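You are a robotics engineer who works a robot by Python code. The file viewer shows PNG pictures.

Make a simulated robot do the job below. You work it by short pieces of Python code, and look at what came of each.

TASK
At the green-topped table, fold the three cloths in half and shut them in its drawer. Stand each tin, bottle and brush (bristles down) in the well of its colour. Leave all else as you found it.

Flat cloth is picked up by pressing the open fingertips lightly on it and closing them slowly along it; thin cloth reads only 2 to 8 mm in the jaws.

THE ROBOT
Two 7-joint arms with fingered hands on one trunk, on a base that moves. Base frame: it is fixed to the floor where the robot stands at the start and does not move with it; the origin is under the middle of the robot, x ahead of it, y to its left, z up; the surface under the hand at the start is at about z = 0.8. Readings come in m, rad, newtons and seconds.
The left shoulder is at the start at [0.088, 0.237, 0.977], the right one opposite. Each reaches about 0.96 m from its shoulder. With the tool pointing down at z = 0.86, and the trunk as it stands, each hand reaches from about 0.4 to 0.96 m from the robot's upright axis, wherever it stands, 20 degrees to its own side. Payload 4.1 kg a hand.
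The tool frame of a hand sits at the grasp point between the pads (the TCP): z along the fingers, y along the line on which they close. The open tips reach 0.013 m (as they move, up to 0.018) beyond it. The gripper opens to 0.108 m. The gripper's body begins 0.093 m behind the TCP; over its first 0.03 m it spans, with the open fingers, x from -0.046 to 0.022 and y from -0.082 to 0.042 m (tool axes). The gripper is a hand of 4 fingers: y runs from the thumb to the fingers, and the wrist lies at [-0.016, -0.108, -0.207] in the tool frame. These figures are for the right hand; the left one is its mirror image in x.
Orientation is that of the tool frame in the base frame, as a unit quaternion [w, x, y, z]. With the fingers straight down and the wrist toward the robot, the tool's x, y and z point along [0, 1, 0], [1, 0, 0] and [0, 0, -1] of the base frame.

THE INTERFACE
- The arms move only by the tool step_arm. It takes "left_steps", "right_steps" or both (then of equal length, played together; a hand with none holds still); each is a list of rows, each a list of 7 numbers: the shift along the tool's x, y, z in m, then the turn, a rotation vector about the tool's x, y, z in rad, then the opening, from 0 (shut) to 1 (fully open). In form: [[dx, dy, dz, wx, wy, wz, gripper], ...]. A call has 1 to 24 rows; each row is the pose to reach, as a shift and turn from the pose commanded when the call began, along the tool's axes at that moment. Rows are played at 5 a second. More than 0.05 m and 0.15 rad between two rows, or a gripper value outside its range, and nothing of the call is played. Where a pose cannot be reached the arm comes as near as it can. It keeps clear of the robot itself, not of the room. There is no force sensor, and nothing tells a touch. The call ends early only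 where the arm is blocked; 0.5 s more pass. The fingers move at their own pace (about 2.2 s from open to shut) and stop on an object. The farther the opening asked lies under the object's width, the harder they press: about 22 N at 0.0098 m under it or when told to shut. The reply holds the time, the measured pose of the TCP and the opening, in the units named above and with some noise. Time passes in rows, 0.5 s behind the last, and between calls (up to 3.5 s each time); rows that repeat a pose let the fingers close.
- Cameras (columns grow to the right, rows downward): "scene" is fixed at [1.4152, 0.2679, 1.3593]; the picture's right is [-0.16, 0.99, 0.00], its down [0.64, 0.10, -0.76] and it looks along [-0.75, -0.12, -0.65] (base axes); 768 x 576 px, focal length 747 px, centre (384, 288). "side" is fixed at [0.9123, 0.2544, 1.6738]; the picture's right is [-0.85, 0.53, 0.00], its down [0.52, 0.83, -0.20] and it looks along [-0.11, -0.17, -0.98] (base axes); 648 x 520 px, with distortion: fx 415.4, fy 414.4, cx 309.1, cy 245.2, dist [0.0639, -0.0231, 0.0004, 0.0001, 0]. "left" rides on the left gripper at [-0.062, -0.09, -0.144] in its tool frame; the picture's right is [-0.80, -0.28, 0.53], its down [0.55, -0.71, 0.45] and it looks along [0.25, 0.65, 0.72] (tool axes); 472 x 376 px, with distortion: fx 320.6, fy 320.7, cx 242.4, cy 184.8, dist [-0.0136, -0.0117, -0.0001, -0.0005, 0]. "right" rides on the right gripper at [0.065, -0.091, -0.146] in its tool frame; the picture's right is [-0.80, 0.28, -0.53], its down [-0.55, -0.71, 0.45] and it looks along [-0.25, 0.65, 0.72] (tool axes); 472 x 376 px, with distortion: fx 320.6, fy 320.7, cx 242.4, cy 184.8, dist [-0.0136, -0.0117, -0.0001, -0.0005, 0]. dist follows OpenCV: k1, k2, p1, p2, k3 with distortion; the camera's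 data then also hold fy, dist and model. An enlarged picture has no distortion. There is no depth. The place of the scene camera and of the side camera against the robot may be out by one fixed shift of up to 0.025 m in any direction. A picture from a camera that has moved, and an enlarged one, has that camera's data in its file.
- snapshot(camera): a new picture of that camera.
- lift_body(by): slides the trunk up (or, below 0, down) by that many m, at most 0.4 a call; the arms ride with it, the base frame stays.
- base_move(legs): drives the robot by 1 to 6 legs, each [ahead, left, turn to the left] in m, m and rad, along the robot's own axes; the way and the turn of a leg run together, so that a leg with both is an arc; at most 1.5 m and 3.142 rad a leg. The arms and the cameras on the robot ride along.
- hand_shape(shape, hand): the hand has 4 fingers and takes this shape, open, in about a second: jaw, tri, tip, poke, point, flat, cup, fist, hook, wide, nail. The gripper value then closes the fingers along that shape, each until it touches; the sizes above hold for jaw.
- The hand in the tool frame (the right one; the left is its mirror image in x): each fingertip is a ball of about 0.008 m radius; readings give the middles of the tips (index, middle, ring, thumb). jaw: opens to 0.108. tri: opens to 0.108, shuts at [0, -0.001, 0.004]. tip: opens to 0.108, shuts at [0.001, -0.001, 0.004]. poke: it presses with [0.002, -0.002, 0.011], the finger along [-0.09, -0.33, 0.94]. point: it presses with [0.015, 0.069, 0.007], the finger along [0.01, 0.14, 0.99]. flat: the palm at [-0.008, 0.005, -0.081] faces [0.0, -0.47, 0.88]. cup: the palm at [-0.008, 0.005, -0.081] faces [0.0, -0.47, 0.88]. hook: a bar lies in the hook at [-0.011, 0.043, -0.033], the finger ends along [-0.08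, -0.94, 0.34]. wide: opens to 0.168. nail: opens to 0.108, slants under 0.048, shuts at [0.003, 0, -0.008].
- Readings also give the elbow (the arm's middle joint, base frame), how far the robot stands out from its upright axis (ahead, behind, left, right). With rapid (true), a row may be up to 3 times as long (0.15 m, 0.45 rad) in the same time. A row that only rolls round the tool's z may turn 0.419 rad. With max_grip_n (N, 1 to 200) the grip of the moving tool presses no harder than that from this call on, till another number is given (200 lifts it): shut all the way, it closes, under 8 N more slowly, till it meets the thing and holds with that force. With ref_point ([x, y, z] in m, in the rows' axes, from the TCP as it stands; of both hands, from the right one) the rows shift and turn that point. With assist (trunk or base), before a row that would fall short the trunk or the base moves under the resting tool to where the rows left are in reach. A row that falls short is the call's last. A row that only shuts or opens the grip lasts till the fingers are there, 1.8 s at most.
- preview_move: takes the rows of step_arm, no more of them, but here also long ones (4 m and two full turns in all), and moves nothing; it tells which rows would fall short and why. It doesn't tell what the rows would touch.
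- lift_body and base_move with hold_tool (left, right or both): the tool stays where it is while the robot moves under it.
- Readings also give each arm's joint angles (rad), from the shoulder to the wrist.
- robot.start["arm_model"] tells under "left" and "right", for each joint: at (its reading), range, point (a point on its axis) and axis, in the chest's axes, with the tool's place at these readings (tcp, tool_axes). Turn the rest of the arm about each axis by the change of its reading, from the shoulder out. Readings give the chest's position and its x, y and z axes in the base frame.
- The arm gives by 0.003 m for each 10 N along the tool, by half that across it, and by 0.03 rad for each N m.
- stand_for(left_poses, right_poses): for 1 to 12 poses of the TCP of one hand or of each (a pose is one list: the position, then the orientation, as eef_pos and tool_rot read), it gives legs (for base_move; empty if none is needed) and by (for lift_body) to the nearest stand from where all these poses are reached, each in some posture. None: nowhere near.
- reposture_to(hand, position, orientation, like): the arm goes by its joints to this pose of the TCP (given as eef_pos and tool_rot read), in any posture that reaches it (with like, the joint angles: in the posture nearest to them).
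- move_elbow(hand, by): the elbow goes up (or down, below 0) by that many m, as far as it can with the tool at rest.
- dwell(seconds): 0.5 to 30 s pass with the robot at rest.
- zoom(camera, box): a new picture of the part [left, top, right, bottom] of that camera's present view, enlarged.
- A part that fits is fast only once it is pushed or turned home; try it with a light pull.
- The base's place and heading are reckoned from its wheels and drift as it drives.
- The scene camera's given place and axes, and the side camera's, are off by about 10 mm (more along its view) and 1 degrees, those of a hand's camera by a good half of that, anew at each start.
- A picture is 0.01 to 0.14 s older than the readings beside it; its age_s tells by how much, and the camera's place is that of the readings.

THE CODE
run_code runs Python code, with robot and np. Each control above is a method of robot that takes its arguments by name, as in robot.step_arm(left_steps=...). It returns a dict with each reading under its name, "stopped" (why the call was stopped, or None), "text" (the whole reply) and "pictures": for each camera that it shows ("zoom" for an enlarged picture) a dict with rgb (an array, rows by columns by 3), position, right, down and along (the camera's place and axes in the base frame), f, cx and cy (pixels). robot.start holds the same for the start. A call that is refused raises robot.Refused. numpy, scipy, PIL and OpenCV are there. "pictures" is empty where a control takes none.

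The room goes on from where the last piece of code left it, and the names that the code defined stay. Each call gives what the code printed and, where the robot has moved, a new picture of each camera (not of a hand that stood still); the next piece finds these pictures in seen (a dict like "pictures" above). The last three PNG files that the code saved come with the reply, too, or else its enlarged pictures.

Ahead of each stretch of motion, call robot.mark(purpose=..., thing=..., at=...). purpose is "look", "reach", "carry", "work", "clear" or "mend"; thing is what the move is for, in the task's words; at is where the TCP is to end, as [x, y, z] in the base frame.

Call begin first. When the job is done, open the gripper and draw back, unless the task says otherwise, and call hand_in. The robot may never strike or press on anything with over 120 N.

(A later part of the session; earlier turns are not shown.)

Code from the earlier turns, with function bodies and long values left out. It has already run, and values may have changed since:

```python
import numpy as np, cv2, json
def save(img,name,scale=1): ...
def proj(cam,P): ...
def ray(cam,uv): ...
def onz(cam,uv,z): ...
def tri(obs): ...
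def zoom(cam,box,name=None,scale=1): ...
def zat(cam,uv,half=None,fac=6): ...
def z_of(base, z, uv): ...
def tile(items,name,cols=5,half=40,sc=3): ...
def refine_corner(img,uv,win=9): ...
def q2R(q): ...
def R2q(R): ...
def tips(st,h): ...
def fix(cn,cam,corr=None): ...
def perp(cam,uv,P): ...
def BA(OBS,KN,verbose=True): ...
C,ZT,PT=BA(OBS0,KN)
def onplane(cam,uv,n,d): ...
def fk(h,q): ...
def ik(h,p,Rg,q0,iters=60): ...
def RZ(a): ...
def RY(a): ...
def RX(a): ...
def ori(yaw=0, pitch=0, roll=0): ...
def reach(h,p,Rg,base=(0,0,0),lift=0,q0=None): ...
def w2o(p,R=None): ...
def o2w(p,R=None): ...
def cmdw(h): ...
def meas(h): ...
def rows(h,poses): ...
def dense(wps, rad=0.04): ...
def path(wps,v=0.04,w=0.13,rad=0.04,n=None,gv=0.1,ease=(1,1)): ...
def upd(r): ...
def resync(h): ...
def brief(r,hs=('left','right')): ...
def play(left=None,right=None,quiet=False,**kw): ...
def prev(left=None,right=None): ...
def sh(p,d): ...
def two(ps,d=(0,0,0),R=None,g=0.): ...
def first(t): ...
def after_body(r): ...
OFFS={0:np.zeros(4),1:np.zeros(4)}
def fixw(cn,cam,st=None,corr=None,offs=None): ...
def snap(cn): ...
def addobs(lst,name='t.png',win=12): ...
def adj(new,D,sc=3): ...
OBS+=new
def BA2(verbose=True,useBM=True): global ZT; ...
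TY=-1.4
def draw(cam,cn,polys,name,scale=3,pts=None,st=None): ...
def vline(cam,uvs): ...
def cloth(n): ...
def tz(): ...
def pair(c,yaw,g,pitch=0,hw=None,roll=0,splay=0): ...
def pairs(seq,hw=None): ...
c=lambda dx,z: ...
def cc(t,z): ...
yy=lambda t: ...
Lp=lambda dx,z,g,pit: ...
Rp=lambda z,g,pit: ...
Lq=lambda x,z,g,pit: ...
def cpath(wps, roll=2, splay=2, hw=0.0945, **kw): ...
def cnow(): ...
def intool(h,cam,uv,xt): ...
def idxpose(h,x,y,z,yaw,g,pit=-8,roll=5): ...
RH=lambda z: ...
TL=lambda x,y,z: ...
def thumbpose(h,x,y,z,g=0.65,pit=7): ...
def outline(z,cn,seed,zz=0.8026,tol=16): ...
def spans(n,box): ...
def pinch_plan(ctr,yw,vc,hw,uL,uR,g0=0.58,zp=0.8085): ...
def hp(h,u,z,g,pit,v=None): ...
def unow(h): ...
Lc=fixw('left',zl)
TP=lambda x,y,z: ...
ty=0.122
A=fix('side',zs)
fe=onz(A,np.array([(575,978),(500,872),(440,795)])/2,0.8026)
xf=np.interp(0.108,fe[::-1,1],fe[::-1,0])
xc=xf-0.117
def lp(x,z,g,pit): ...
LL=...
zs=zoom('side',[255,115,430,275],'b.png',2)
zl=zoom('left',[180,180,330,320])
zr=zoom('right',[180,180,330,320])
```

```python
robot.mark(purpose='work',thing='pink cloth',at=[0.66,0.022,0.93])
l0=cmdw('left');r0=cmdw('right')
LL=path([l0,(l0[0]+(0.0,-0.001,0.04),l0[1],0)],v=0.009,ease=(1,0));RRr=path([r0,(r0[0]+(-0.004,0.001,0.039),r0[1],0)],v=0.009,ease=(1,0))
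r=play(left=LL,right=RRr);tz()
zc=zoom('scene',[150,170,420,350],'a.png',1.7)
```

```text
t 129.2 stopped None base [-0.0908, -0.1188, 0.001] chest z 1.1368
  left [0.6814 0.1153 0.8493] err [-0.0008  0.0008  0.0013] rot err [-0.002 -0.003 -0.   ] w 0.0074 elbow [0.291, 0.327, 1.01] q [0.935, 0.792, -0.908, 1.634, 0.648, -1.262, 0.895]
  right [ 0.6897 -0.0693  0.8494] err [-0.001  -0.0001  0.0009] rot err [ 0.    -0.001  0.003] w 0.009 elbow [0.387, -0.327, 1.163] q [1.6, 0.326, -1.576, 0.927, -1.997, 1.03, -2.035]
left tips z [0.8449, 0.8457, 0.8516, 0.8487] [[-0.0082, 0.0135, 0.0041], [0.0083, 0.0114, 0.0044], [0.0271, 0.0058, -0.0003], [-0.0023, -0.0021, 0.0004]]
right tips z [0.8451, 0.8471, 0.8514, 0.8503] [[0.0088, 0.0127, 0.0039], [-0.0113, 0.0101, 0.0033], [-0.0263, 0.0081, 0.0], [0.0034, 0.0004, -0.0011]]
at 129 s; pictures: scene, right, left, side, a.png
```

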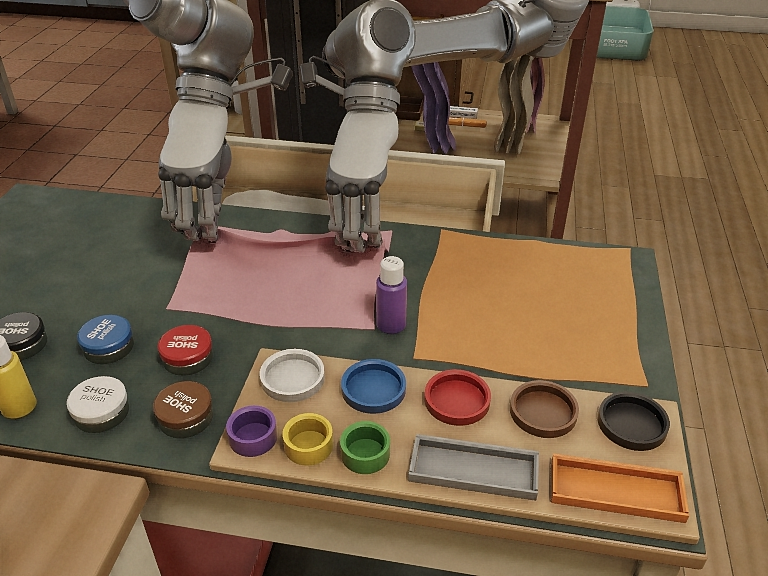

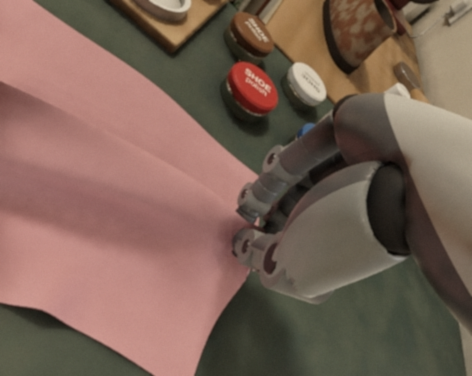

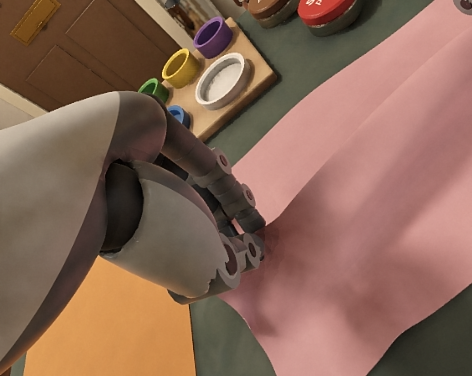

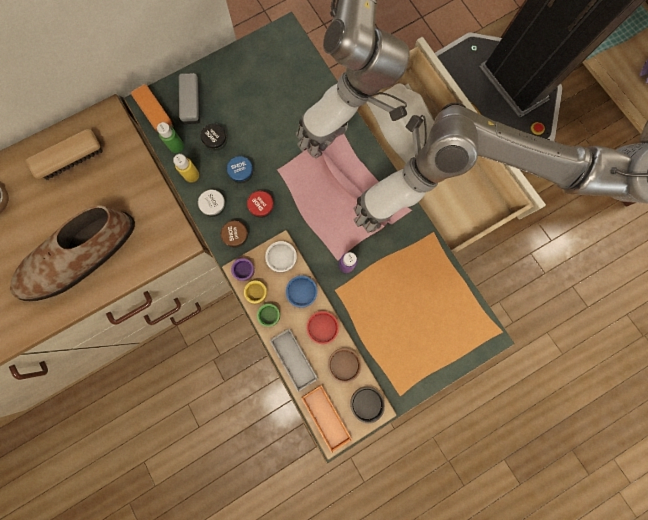

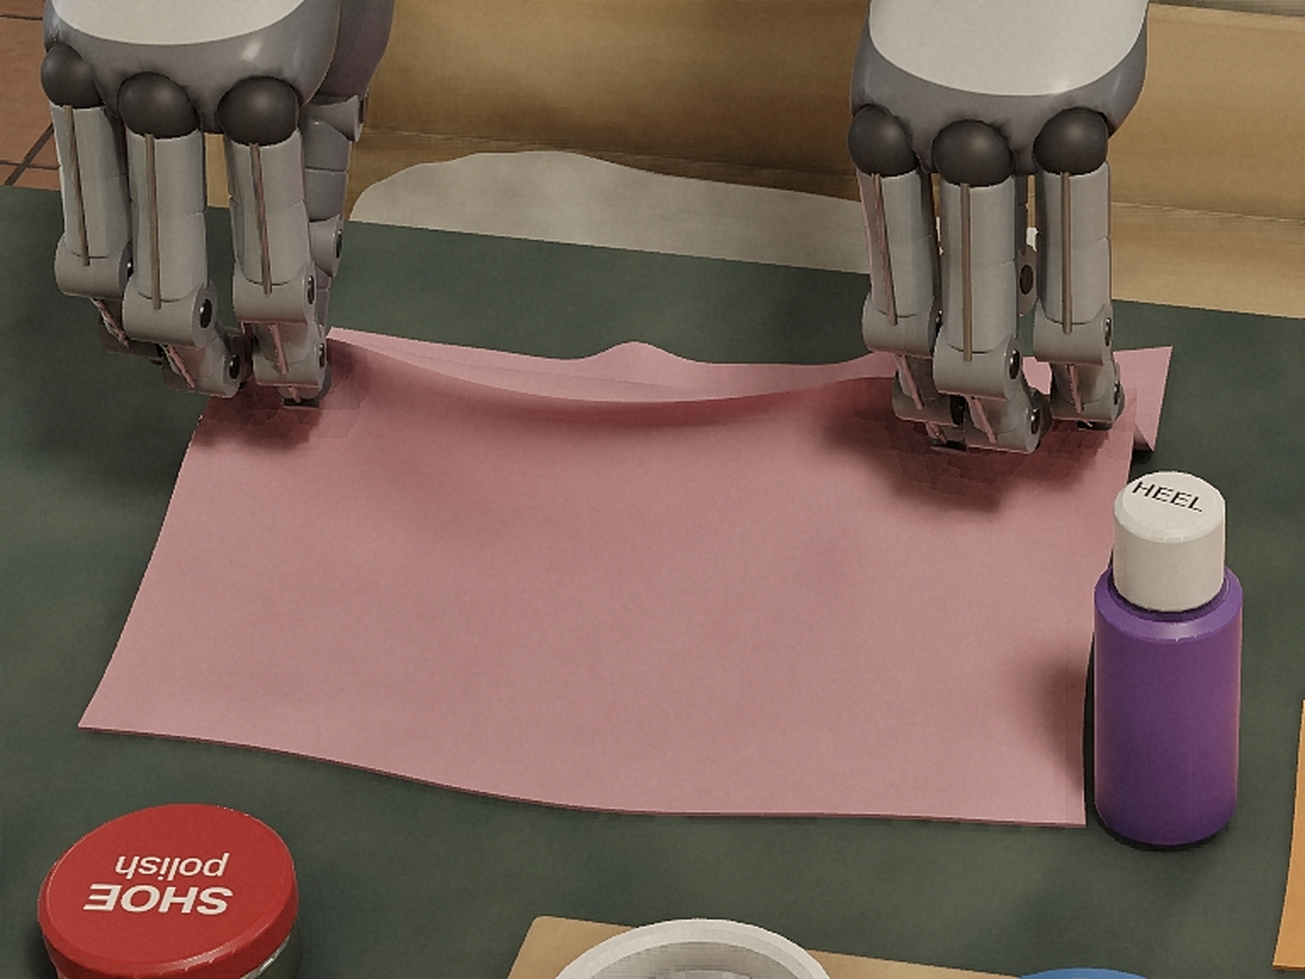

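```python
robot.mark(purpose='carry',thing='pink cloth',at=[0.43,0.12,0.716])
l0=cmdw('left');r0=cmdw('right')
a1,b1=pair((0.677,0.022,0.945),1.0,0,2,0.0935,3,2.5);a2,b2=pair((0.60,0.06,0.955),TY,0,2,0.0935,2,2);a3,b3=pair((0.528,0.118,0.925),TY,0,2,0.0935,2,2)
D=dict(left=path([l0,a1,a2,a3],v=[0.018,0.028,0.028],rad=[0.02,0.05],n=15),right=path([r0,b1,b2,b3],v=[0.018,0.028,0.028],rad=[0.02,0.05],n=15))
print(first(prev(**D)));r=play(**D);tz()
zc=zoom('scene',[230,60,500,260],'a.png',1.7);zs=zoom('side',[350,90,520,250],'b.png',2)
```

```text
every row is in reach
t 133.2 stopped None base [-0.0908, -0.1188, 0.001] chest z 1.1384
  left [0.5293 0.2116 0.9261] err [-0.001   0.0001  0.0011] rot err [0.001 0.    0.001] w 0.007 elbow [0.163, 0.455, 1.065] q [0.665, 1.243, -0.656, 2.213, 0.815, -1.321, 0.99]
  right [0.524  0.0248 0.9263] err [-0.0017  0.0003  0.0013] rot err [-0.001 -0.    -0.001] w 0.009 elbow [0.375, -0.298, 1.244] q [1.81, 0.316, -1.55, 1.433, -2.002, 1.312, -1.56]
left tips z [0.9222, 0.9224, 0.9276, 0.9255] [[-0.0082, 0.0135, 0.0041], [0.0083, 0.0114, 0.0044], [0.0271, 0.0058, -0.0003], [-0.0023, -0.0021, 0.0004]]
right tips z [0.9225, 0.9238, 0.9275, 0.9273] [[0.0088, 0.0127, 0.0039], [-0.0113, 0.0101, 0.0033], [-0.0263, 0.0081, 0.0], [0.0034, 0.0004, -0.0011]]
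at 134 s; pictures: scene, right, left, side, a.png, b.png
```

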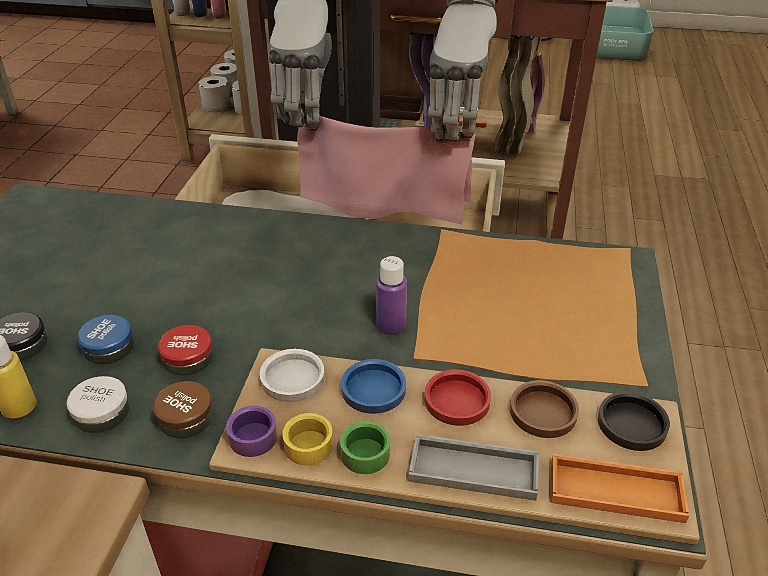

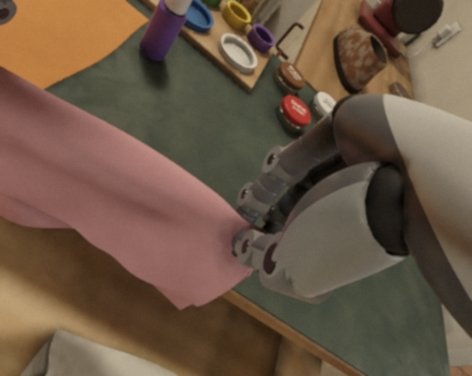

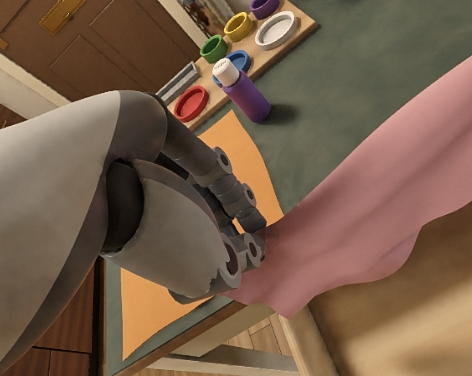

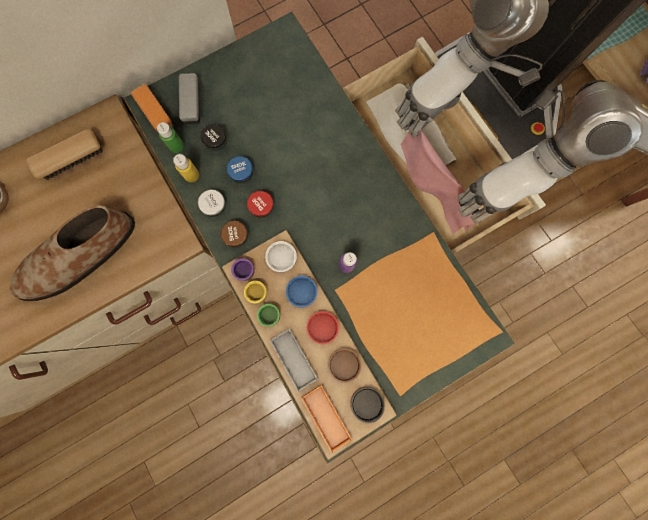

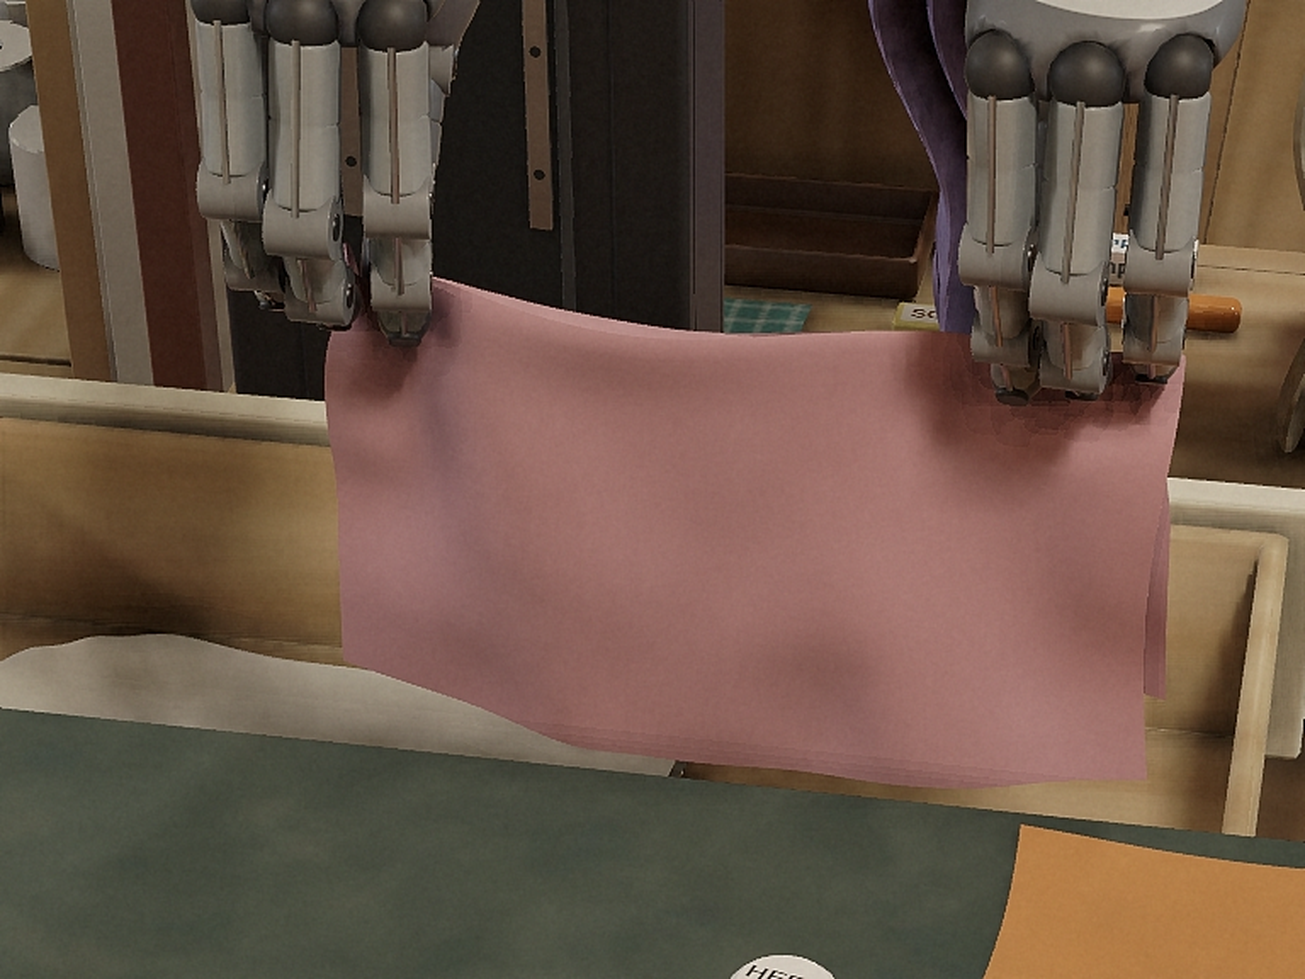

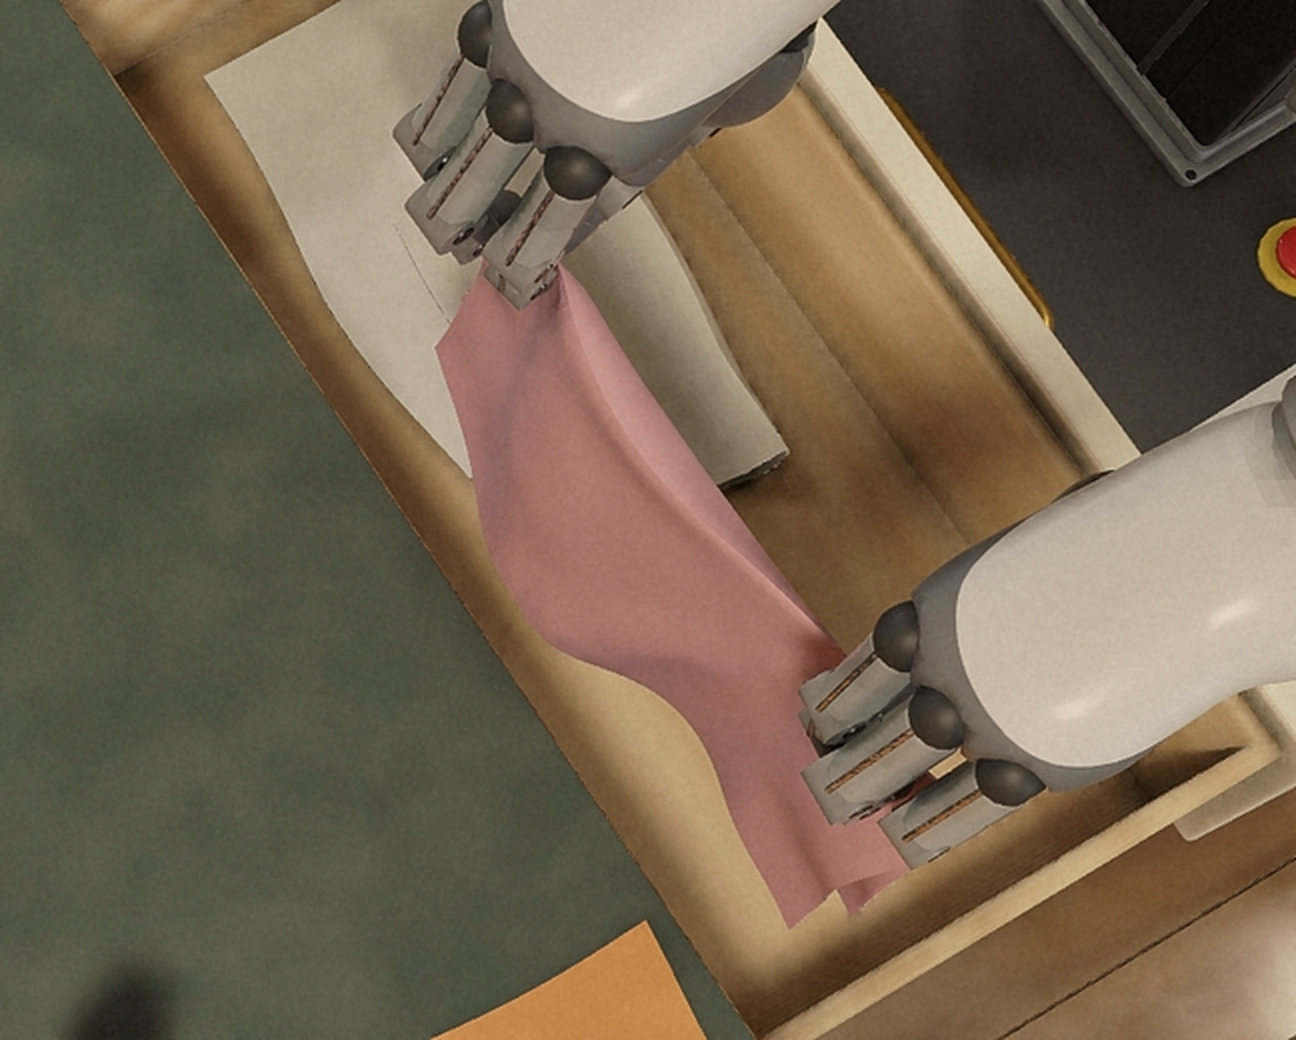

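```python
A=fix('side',zs);B=fix('scene',zc)
print('far-left',tri([(A,np.array((790,929))/2),(B,np.array((1146,778))/1.7)]))
print('near-left',tri([(A,np.array((850,918))/2),(B,np.array((1165,698))/1.7)]))
print('far-right',tri([(A,np.array((436,347))/2),(B,np.array((343,661))/1.7)]))
zr=zoom('right',[130,220,280,340]);zl=zoom('left',[200,230,350,350]);save(np.hstack([zl['rgb'],zr['rgb']]),'c.png',1.5)
rr=snap('right');Rc=fixw('right',rr)
print(proj(fixw('right',zr),tri([(A,np.array((436,347))/2),(B,np.array((343,661))/1.7)])[0])*1.5+[708,0])
```

```text
far-left (array([0.5334, 0.2429, 0.793 ]), [0.002025901307614969, 0.002025901307614927])
near-left (array([0.5235, 0.2484, 0.8144]), [0.00017529917960137914, 0.0001752991796013992])
far-right (array([0.5182, 0.0038, 0.7997]), [0.0005051486364471275, 0.0005051486364470657])
[[940.1658 435.2406]]
at 136 s; pictures: c.png
```

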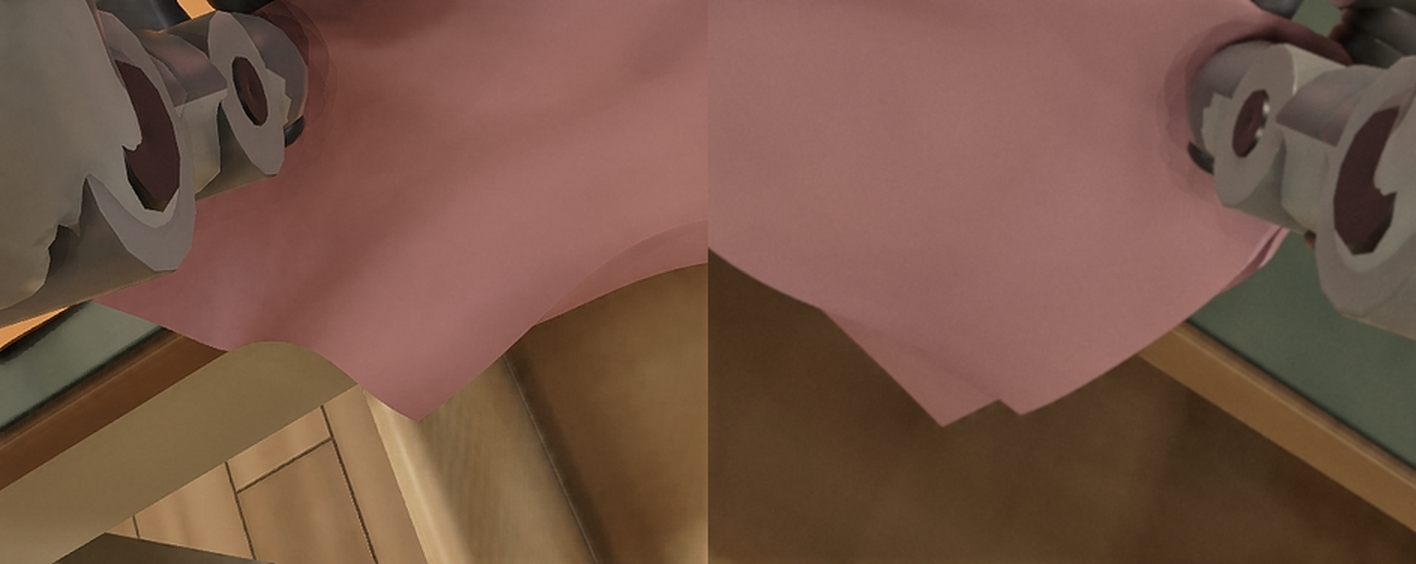

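```python
YC=0.118
W=[(cnow(),TY,0,2),((0.533,YC,0.826),TY,0,2),((0.505,YC+0.001,0.786),TY,0,2),((0.463,YC+0.002,0.746),TY,0,3),((0.424,YC+0.003,0.722),TY,0,4)]
D=cpath(W,hw=0.0935,v=[0.024,0.014,0.012,0.012],rad=0.02)
n=len(D['left'])
for i in range(n):
    t=max(0,(i-(n-9))/8)
    D['right'][i]=(D['right'][i][0]+(0,0,0.006*t),)+D['right'][i][1:];D['left'][i]=(D['left'][i][0]-(0,0,0.004*t),)+D['left'][i][1:]
print(n,first(prev(**D)));r=play(**D)
zs=zoom('side',[365,110,530,255],'b.png',2)
```

```text
19 every row is in reach
t 140.9 stopped None base [-0.0908, -0.1188, 0.001] chest z 1.1385
  left [0.4255 0.2151 0.7187] err [-0.0008  0.0006  0.0007] rot err [0.005 0.001 0.002] w 0.007 elbow [0.045, 0.451, 0.954] q [0.136, 1.107, -0.759, 2.204, 0.175, -1.049, 1.112]
  right [0.4204 0.0276 0.7289] err [-0.0013  0.0001  0.0009] rot err [0.002 0.001 0.001] w 0.009 elbow [0.372, -0.247, 1.121] q [1.571, 0.089, -1.752, 1.56, -2.346, 1.367, -1.126]
at 141 s; pictures: scene, right, left, side, b.png
```

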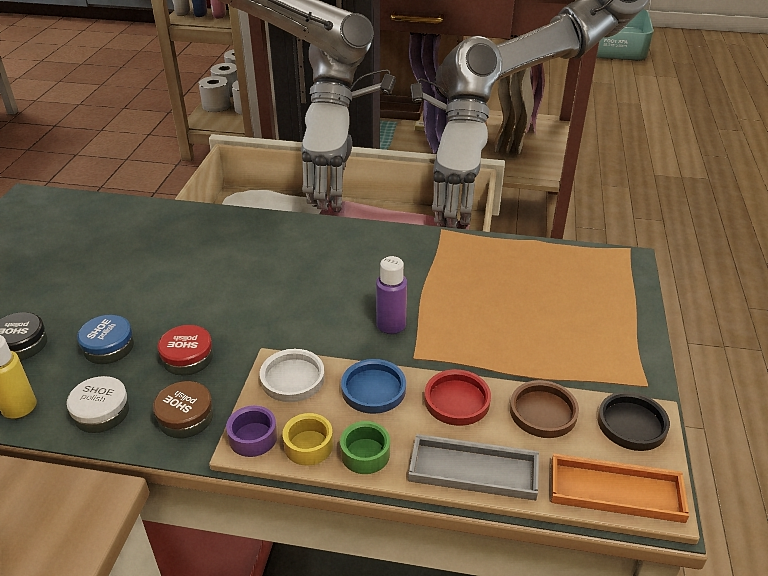

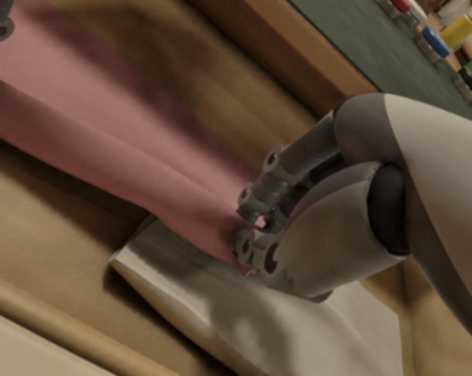

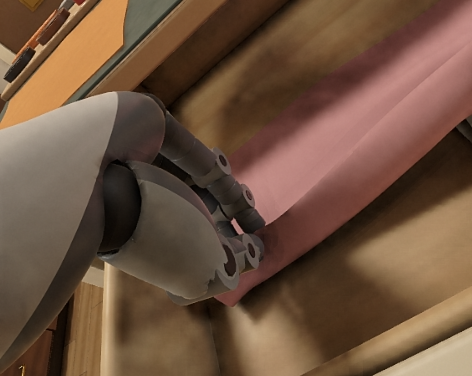

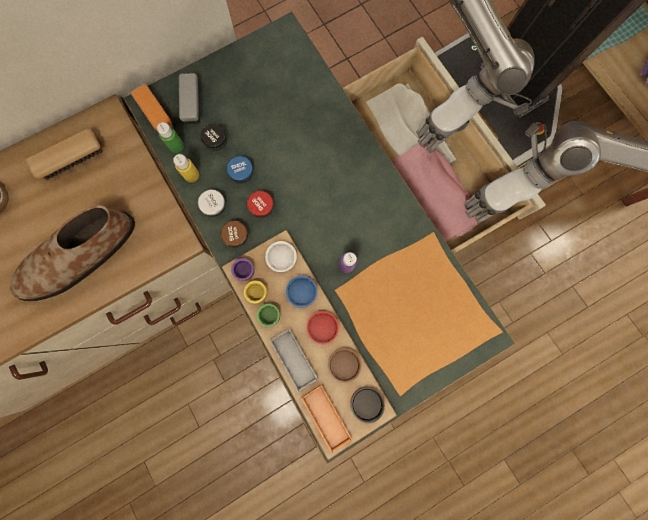

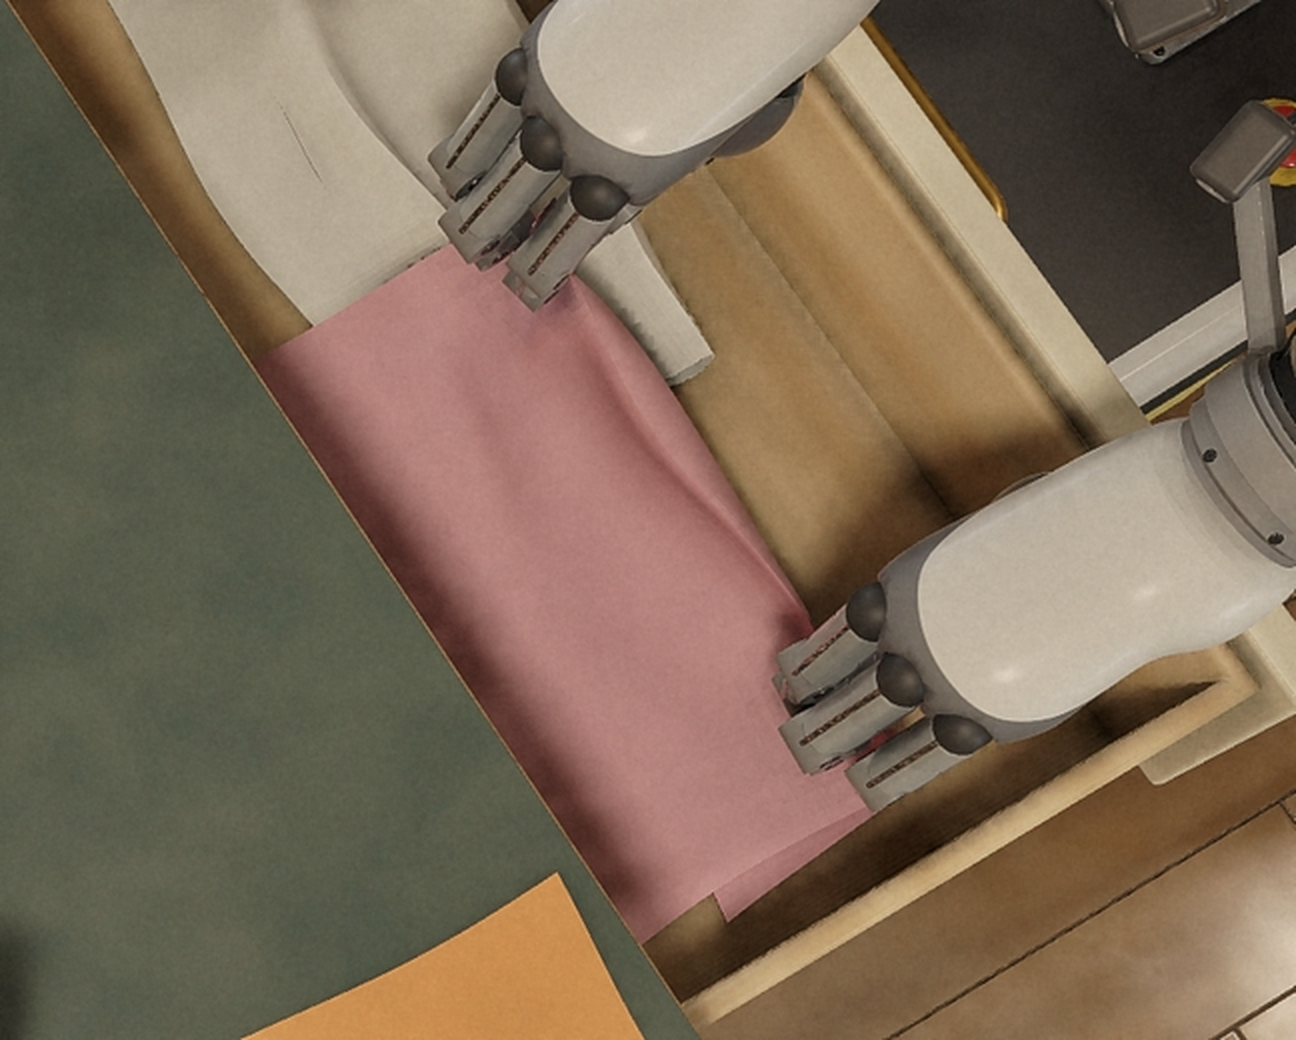

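```python
import inspect
print(cmdw('left'),cmdw('right'))
print(cnow())
```

```text
(array([0.4263, 0.2145, 0.718 ]), array([[ 0.0568,  0.9958,  0.0717],
       [ 0.9978, -0.0592,  0.0307],
       [ 0.0348,  0.0698, -0.997 ]]), 0.0) (array([0.4217, 0.0275, 0.728 ]), array([[-0.008 ,  0.9975,  0.0701],
       [ 0.9994,  0.0104, -0.0342],
       [-0.0348,  0.0698, -0.997 ]]), 0.0)
[0.424 0.121 0.723]
at 141 s; pictures: none, as the robot has not moved
```

```python
L0,R0=cmdw('left'),cmdw('right')
robot.mark(purpose='clear',thing='pink cloth',at=[0.41,0.12,0.84])
def rel(c,dxs,dzs,gs): return [(c[0]+np.array([dx,0,dz]),c[1],g) for dx,dz,g in zip(dxs,dzs,gs)]
dxs=[-0.005,-0.012,-0.019,-0.026,-0.030,-0.031,-0.030,-0.027,-0.022,-0.018,-0.016]
dzs=[0,0,0,0,0.001,0.005,0.02,0.05,0.085,0.11,0.12]
gs=[0.08,0.17,0.26,0.35,0.42,0.42,0.42,0.42,0.42,0.42,0.42]
r=play(left=rel(L0,dxs,dzs,gs),right=rel(R0,dxs,dzs,gs))
```

```text
t 143.8 stopped None base [-0.0908, -0.1188, 0.001] chest z 1.1381
  left [0.4085 0.2152 0.839 ] err [-0.0018  0.0007  0.001 ] rot err [ 0.001 -0.     0.002] w 0.0467 elbow [0.056, 0.485, 1.04] q [0.218, 1.333, -0.646, 2.475, 0.417, -1.194, 1.18]
  right [0.4043 0.0279 0.8493] err [-0.0014  0.0004  0.0013] rot err [0.002 0.001 0.001] w 0.0438 elbow [0.376, -0.265, 1.203] q [1.742, 0.199, -1.595, 1.733, -2.173, 1.487, -1.164]
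at 144 s; pictures: scene, right, left, side
```

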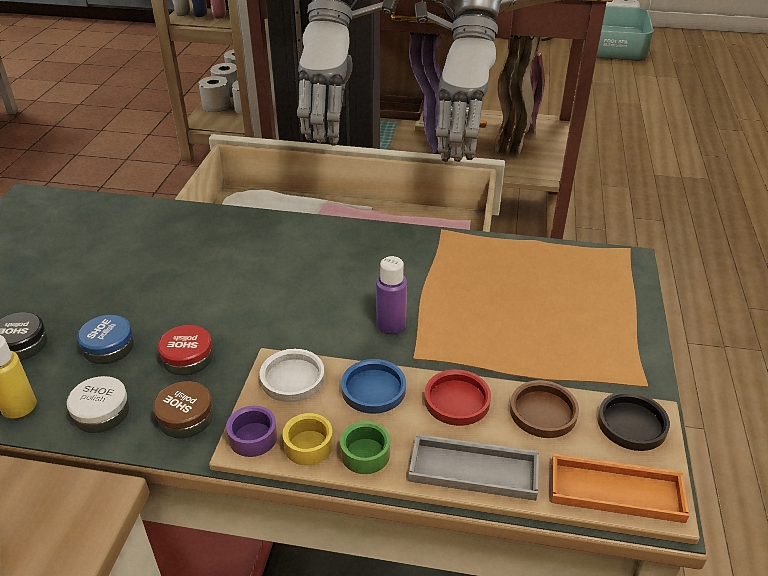

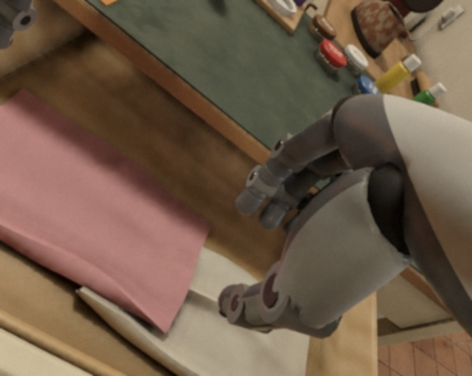

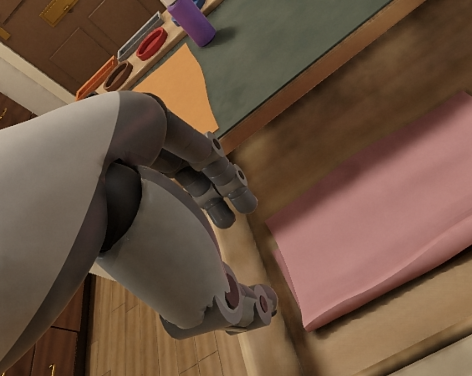

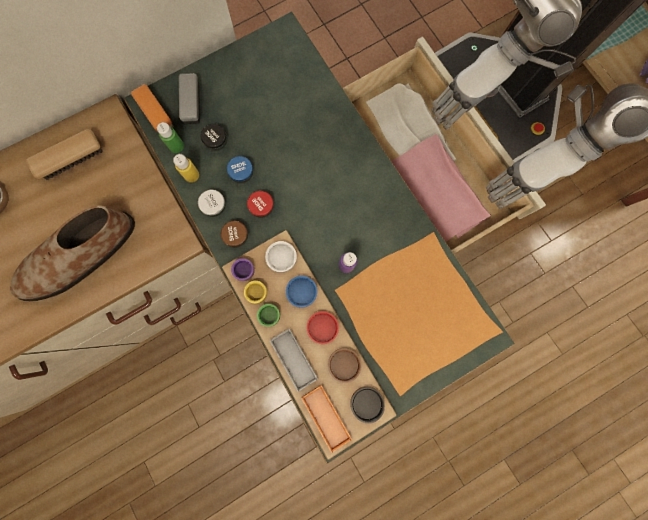

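```python
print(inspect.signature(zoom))
z1=zoom('side',[350,70,510,250],'a.png')
z2=zoom('left',[240,70,472,350],'b.png')
z3=zoom('right',[0,70,330,376],'c.png')
```

```text
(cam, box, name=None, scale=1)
at 144 s; pictures: a.png, b.png, c.png
```

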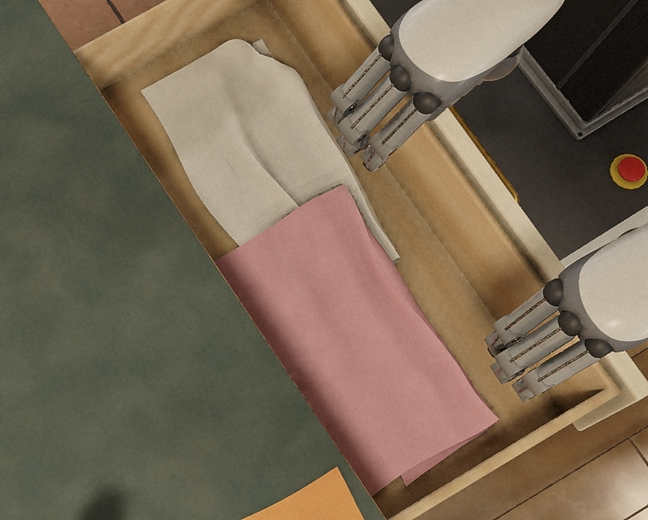

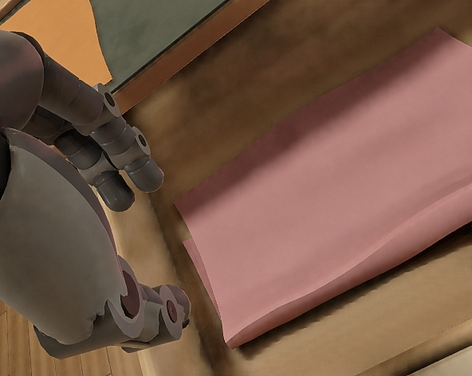

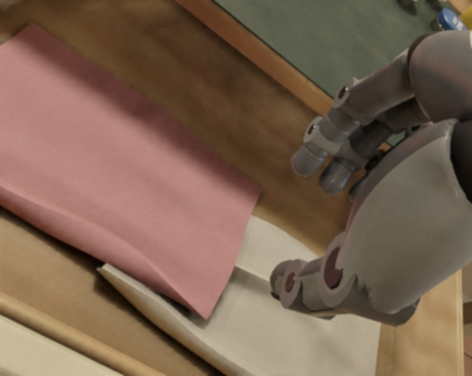

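```python
c=fixw('left',z2)
for uv,z in(((174,204),0.691),((182,240),0.689),((228,346),0.70),((438,27),0.70)):
    print(uv,onz(c,uv,z))
c=fixw('side',z1)
for uv,z in(((404,484),0.689),((498,420),0.70),((345,185),0.715),((141,91),0.69),((262,38),0.69),((399,260),0.69)):
    print(uv,onz(c,uv,z))
c=fixw('right',z3)
for uv,z in(((263,187),0.70),((207,318),0.715),((30,24),0.69)):
    print(uv,onz(c,uv,z))
```

```text
(174, 204) [[0.5307 0.246  0.691 ]]
(182, 240) [[0.496  0.2534 0.689 ]]
(228, 346) [[0.4    0.2498 0.7   ]]
(438, 27) [[0.5158 0.0048 0.7   ]]
(404, 484) [[0.4943 0.2508 0.689 ]]
(498, 420) [[0.3988 0.2478 0.7   ]]
(345, 185) [[0.3921 0.0077 0.715 ]]
(141, 91) [[ 0.482  -0.1716  0.69  ]]
(262, 38) [[ 0.3588 -0.1572  0.69  ]]
(399, 260) [[0.3797 0.0848 0.69  ]]
(263, 187) [[0.5188 0.0038 0.7   ]]
(207, 318) [[0.3866 0.0092 0.715 ]]
(30, 24) [[0.5323 0.2461 0.69  ]]
at 144 s; pictures: none, as the robot has not moved
```

```python
robot.mark(purpose='reach',thing='orange cloth',at=[0.724,0.338,0.81])
r=robot.base_move(legs=[[0.0,0.32,0.0]]);after_body(r);print(r['stopped'])
STAND=2;OFFS[2]=OFFS[1].copy()
```

```text
t 146.1 stopped None base [-0.096, 0.1905, 0.004] chest z 1.1381
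  left [0.4063 0.5287 0.8397] err [0. 0. 0.] rot err [0. 0. 0.] w 0.0467 elbow [0.05, 0.797, 1.039] q [0.222, 1.33, -0.648, 2.475, 0.417, -1.197, 1.178]
  right [0.4034 0.3416 0.8492] err [0. 0. 0.] rot err [0. 0. 0.] w 0.0438 elbow [0.376, 0.05, 1.203] q [1.742, 0.201, -1.595, 1.735, -2.173, 1.485, -1.164]
None
at 146 s; pictures: scene, right, left, side
```

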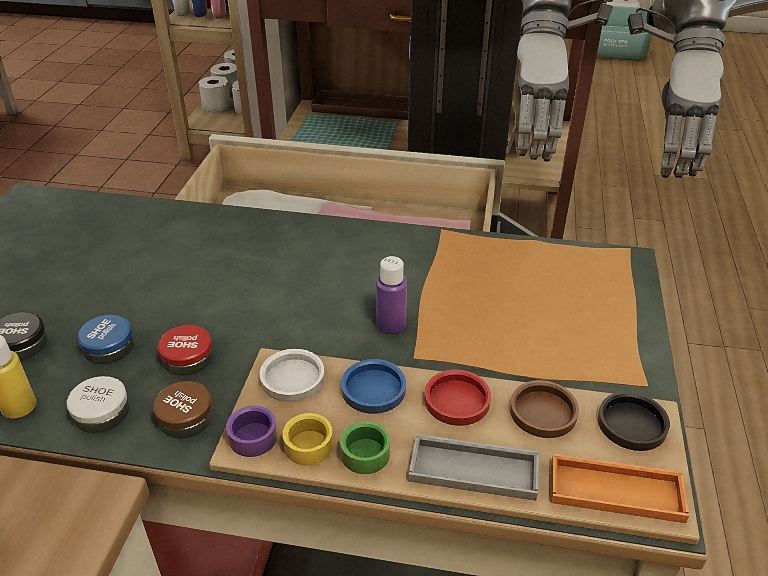

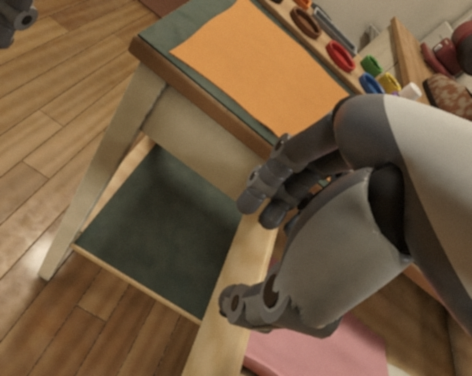

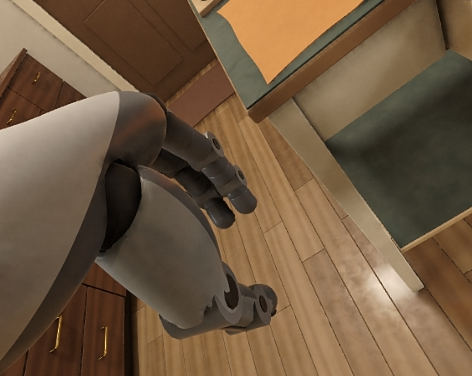

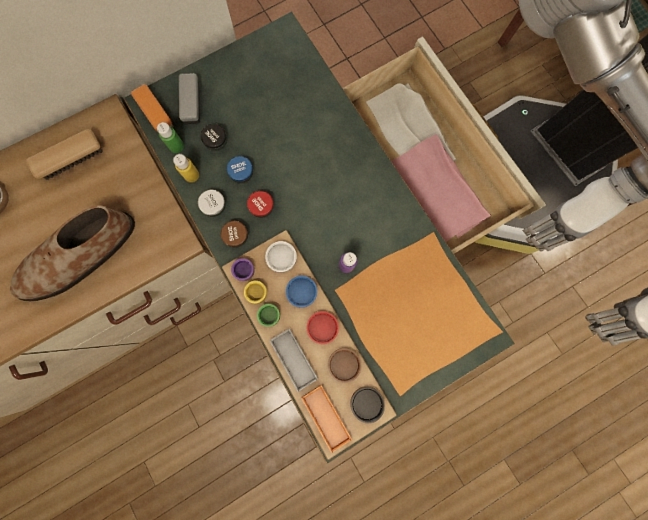

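```python
new=addobs([('or_nl','left',None),('or_fl','left',None),('tab_nl','left',None),('or_nl','right',None),('tab_nl','right',None)])
```

```text
at 146 s; pictures: t.png
```

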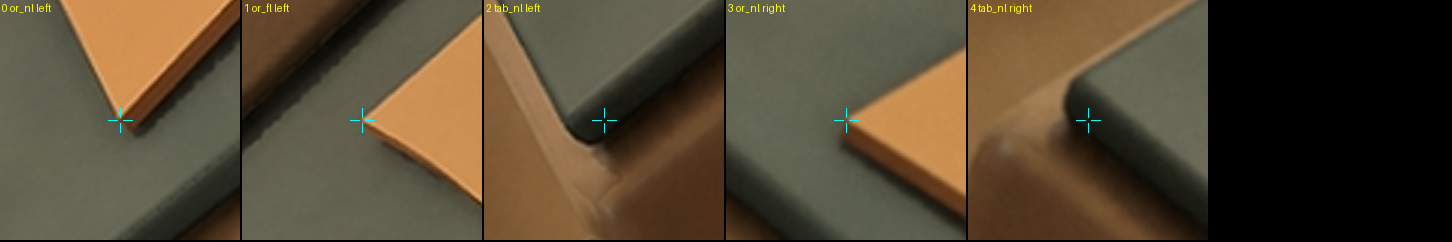

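```python
OBS+=[new[0],new[1],new[3]]
BA2(False)
print(cloth('or'),[ (k,PT['or_'+k]) for k in('nl','nr','fl','fr')])
zs=zoom('side',[320,220,520,410])
o=outline(zs,'side',np.array([0.70,0.33,0.8026]))
for y in(0.22,0.245,0.29,0.335,0.38,0.43,0.45):
    s=o[abs(o[:,1]-y)<0.003];print(y,s[:,0].min().round(4),s[:,0].max().round(4),((s[:,0].min()+s[:,0].max())/2).round(4))
for x in(0.6,0.65,0.70,0.725,0.75,0.8):
    s=o[abs(o[:,0]-x)<0.003];print('x',x,s[:,1].min().round(4),s[:,1].max().round(4))
print(cmdw('left')[0],cmdw('right')[0])
```

```text
cost 14.7 zt 0.7995192798896148 OFF [0.0008 0.0001 0.     0.0065]
(array([0.7047, 0.3337, 0.8025]), np.float64(-0.8481539611542412)) [('nl', array([0.5808, 0.4612, 0.8024])), ('nr', array([0.5768, 0.2124, 0.8027])), ('fl', array([0.8322, 0.4551, 0.8025])), ('fr', array([0.8289, 0.2061, 0.8024]))]
0.22 0.5778 0.8283 0.703
0.245 0.5816 0.8285 0.705
0.29 0.5856 0.8338 0.7097
0.335 0.5847 0.8381 0.7114
0.38 0.5873 0.8349 0.7111
0.43 0.5858 0.8326 0.7092
0.45 0.5823 0.8324 0.7074
x 0.6 0.2126 0.4589
x 0.65 0.2091 0.4569
x 0.7 0.203 0.4559
x 0.725 0.2019 0.454
x 0.75 0.2029 0.4516
x 0.8 0.2059 0.4516
[0.4047 0.5268 0.8403] [0.4015 0.3397 0.8498]
at 146 s; pictures: 311_zoom.png
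```

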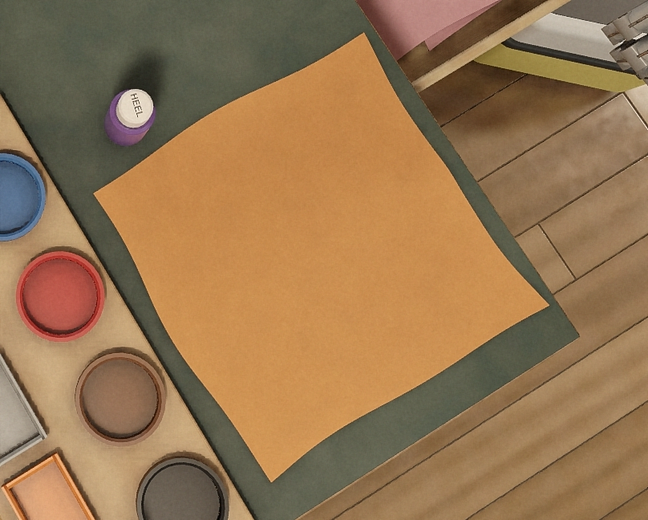

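```python
HWo=0.0935;c0=np.array([0.7235,0.3375,0.808]);yo=-0.85
A=cpath([(cnow(),-1.4,0.42,4),((0.56,0.375,0.865),yo,0.43,3),((0.7235,0.3375,0.86),yo,0.43,2.0),((0.7235,0.3375,0.822),yo,0.43,2.0)],roll=4,splay=3,hw=HWo,v=[0.04,0.04,0.025],ease=(1,0))
B=pairs([((c0[0],c0[1],z),yo,0.43,2.0,4,3) for z in(0.815,0.811,0.808,0.808)],HWo)
A={h:A[h]+B[h] for h in A};print(len(A['left']))
print(prev(**A))
```

```text
15
every row is in reach
left fingertips at the last pose, as now bent (base frame): [[0.752, 0.427, 0.805], [0.753, 0.445, 0.806], [0.755, 0.462, 0.811], [0.692, 0.442, 0.804]]
right fingertips at the last pose, as now bent (base frame): [[0.751, 0.26, 0.805], [0.752, 0.241, 0.806], [0.753, 0.225, 0.811], [0.69, 0.246, 0.804]]
at 146 s; pictures: scene, side
```

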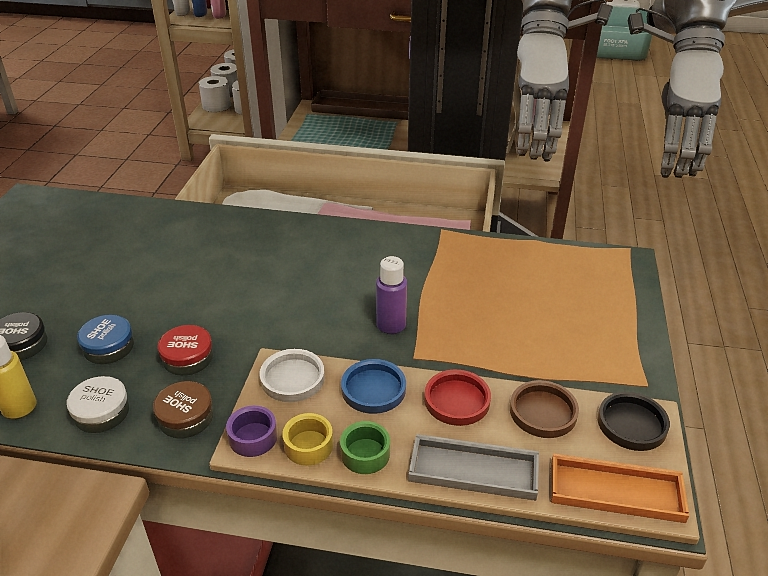

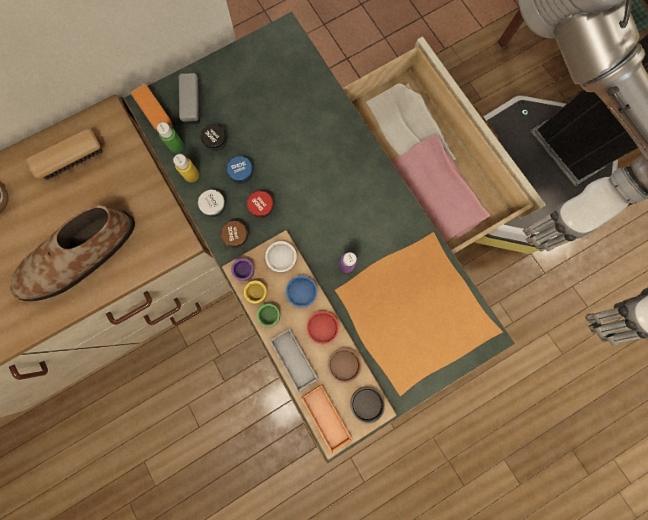

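```python
r=play(**A)
print(r['left_fingertips'],r['right_fingertips'])
```

```text
t 149.6 stopped None base [-0.096, 0.1903, 0.004] chest z 1.1392
  left [0.7249 0.4318 0.8144] err [0.     0.0009 0.0064] rot err [-0.002  0.002 -0.004] w 0.0461 elbow [0.303, 0.604, 0.998] q [0.96, 0.682, -0.92, 1.365, 0.641, -1.101, 0.771]
  right [0.7227 0.2447 0.8137] err [0.0006 0.0006 0.0057] rot err [0.001 0.005 0.004] w 0.047 elbow [0.383, 0.018, 1.125] q [1.525, 0.22, -1.569, 0.654, -1.962, 0.895, -2.227]
[[-0.008, 0.0299, 0.0028], [0.0106, 0.031, 0.0035], [0.0277, 0.0313, -0.0004], [0.0029, -0.0307, 0.0032]] [[0.0096, 0.0296, 0.0042], [-0.0097, 0.031, 0.0034], [-0.0276, 0.0313, 0.0003], [-0.0029, -0.0307, 0.0024]]
at 150 s; pictures: scene, right, left, side
```

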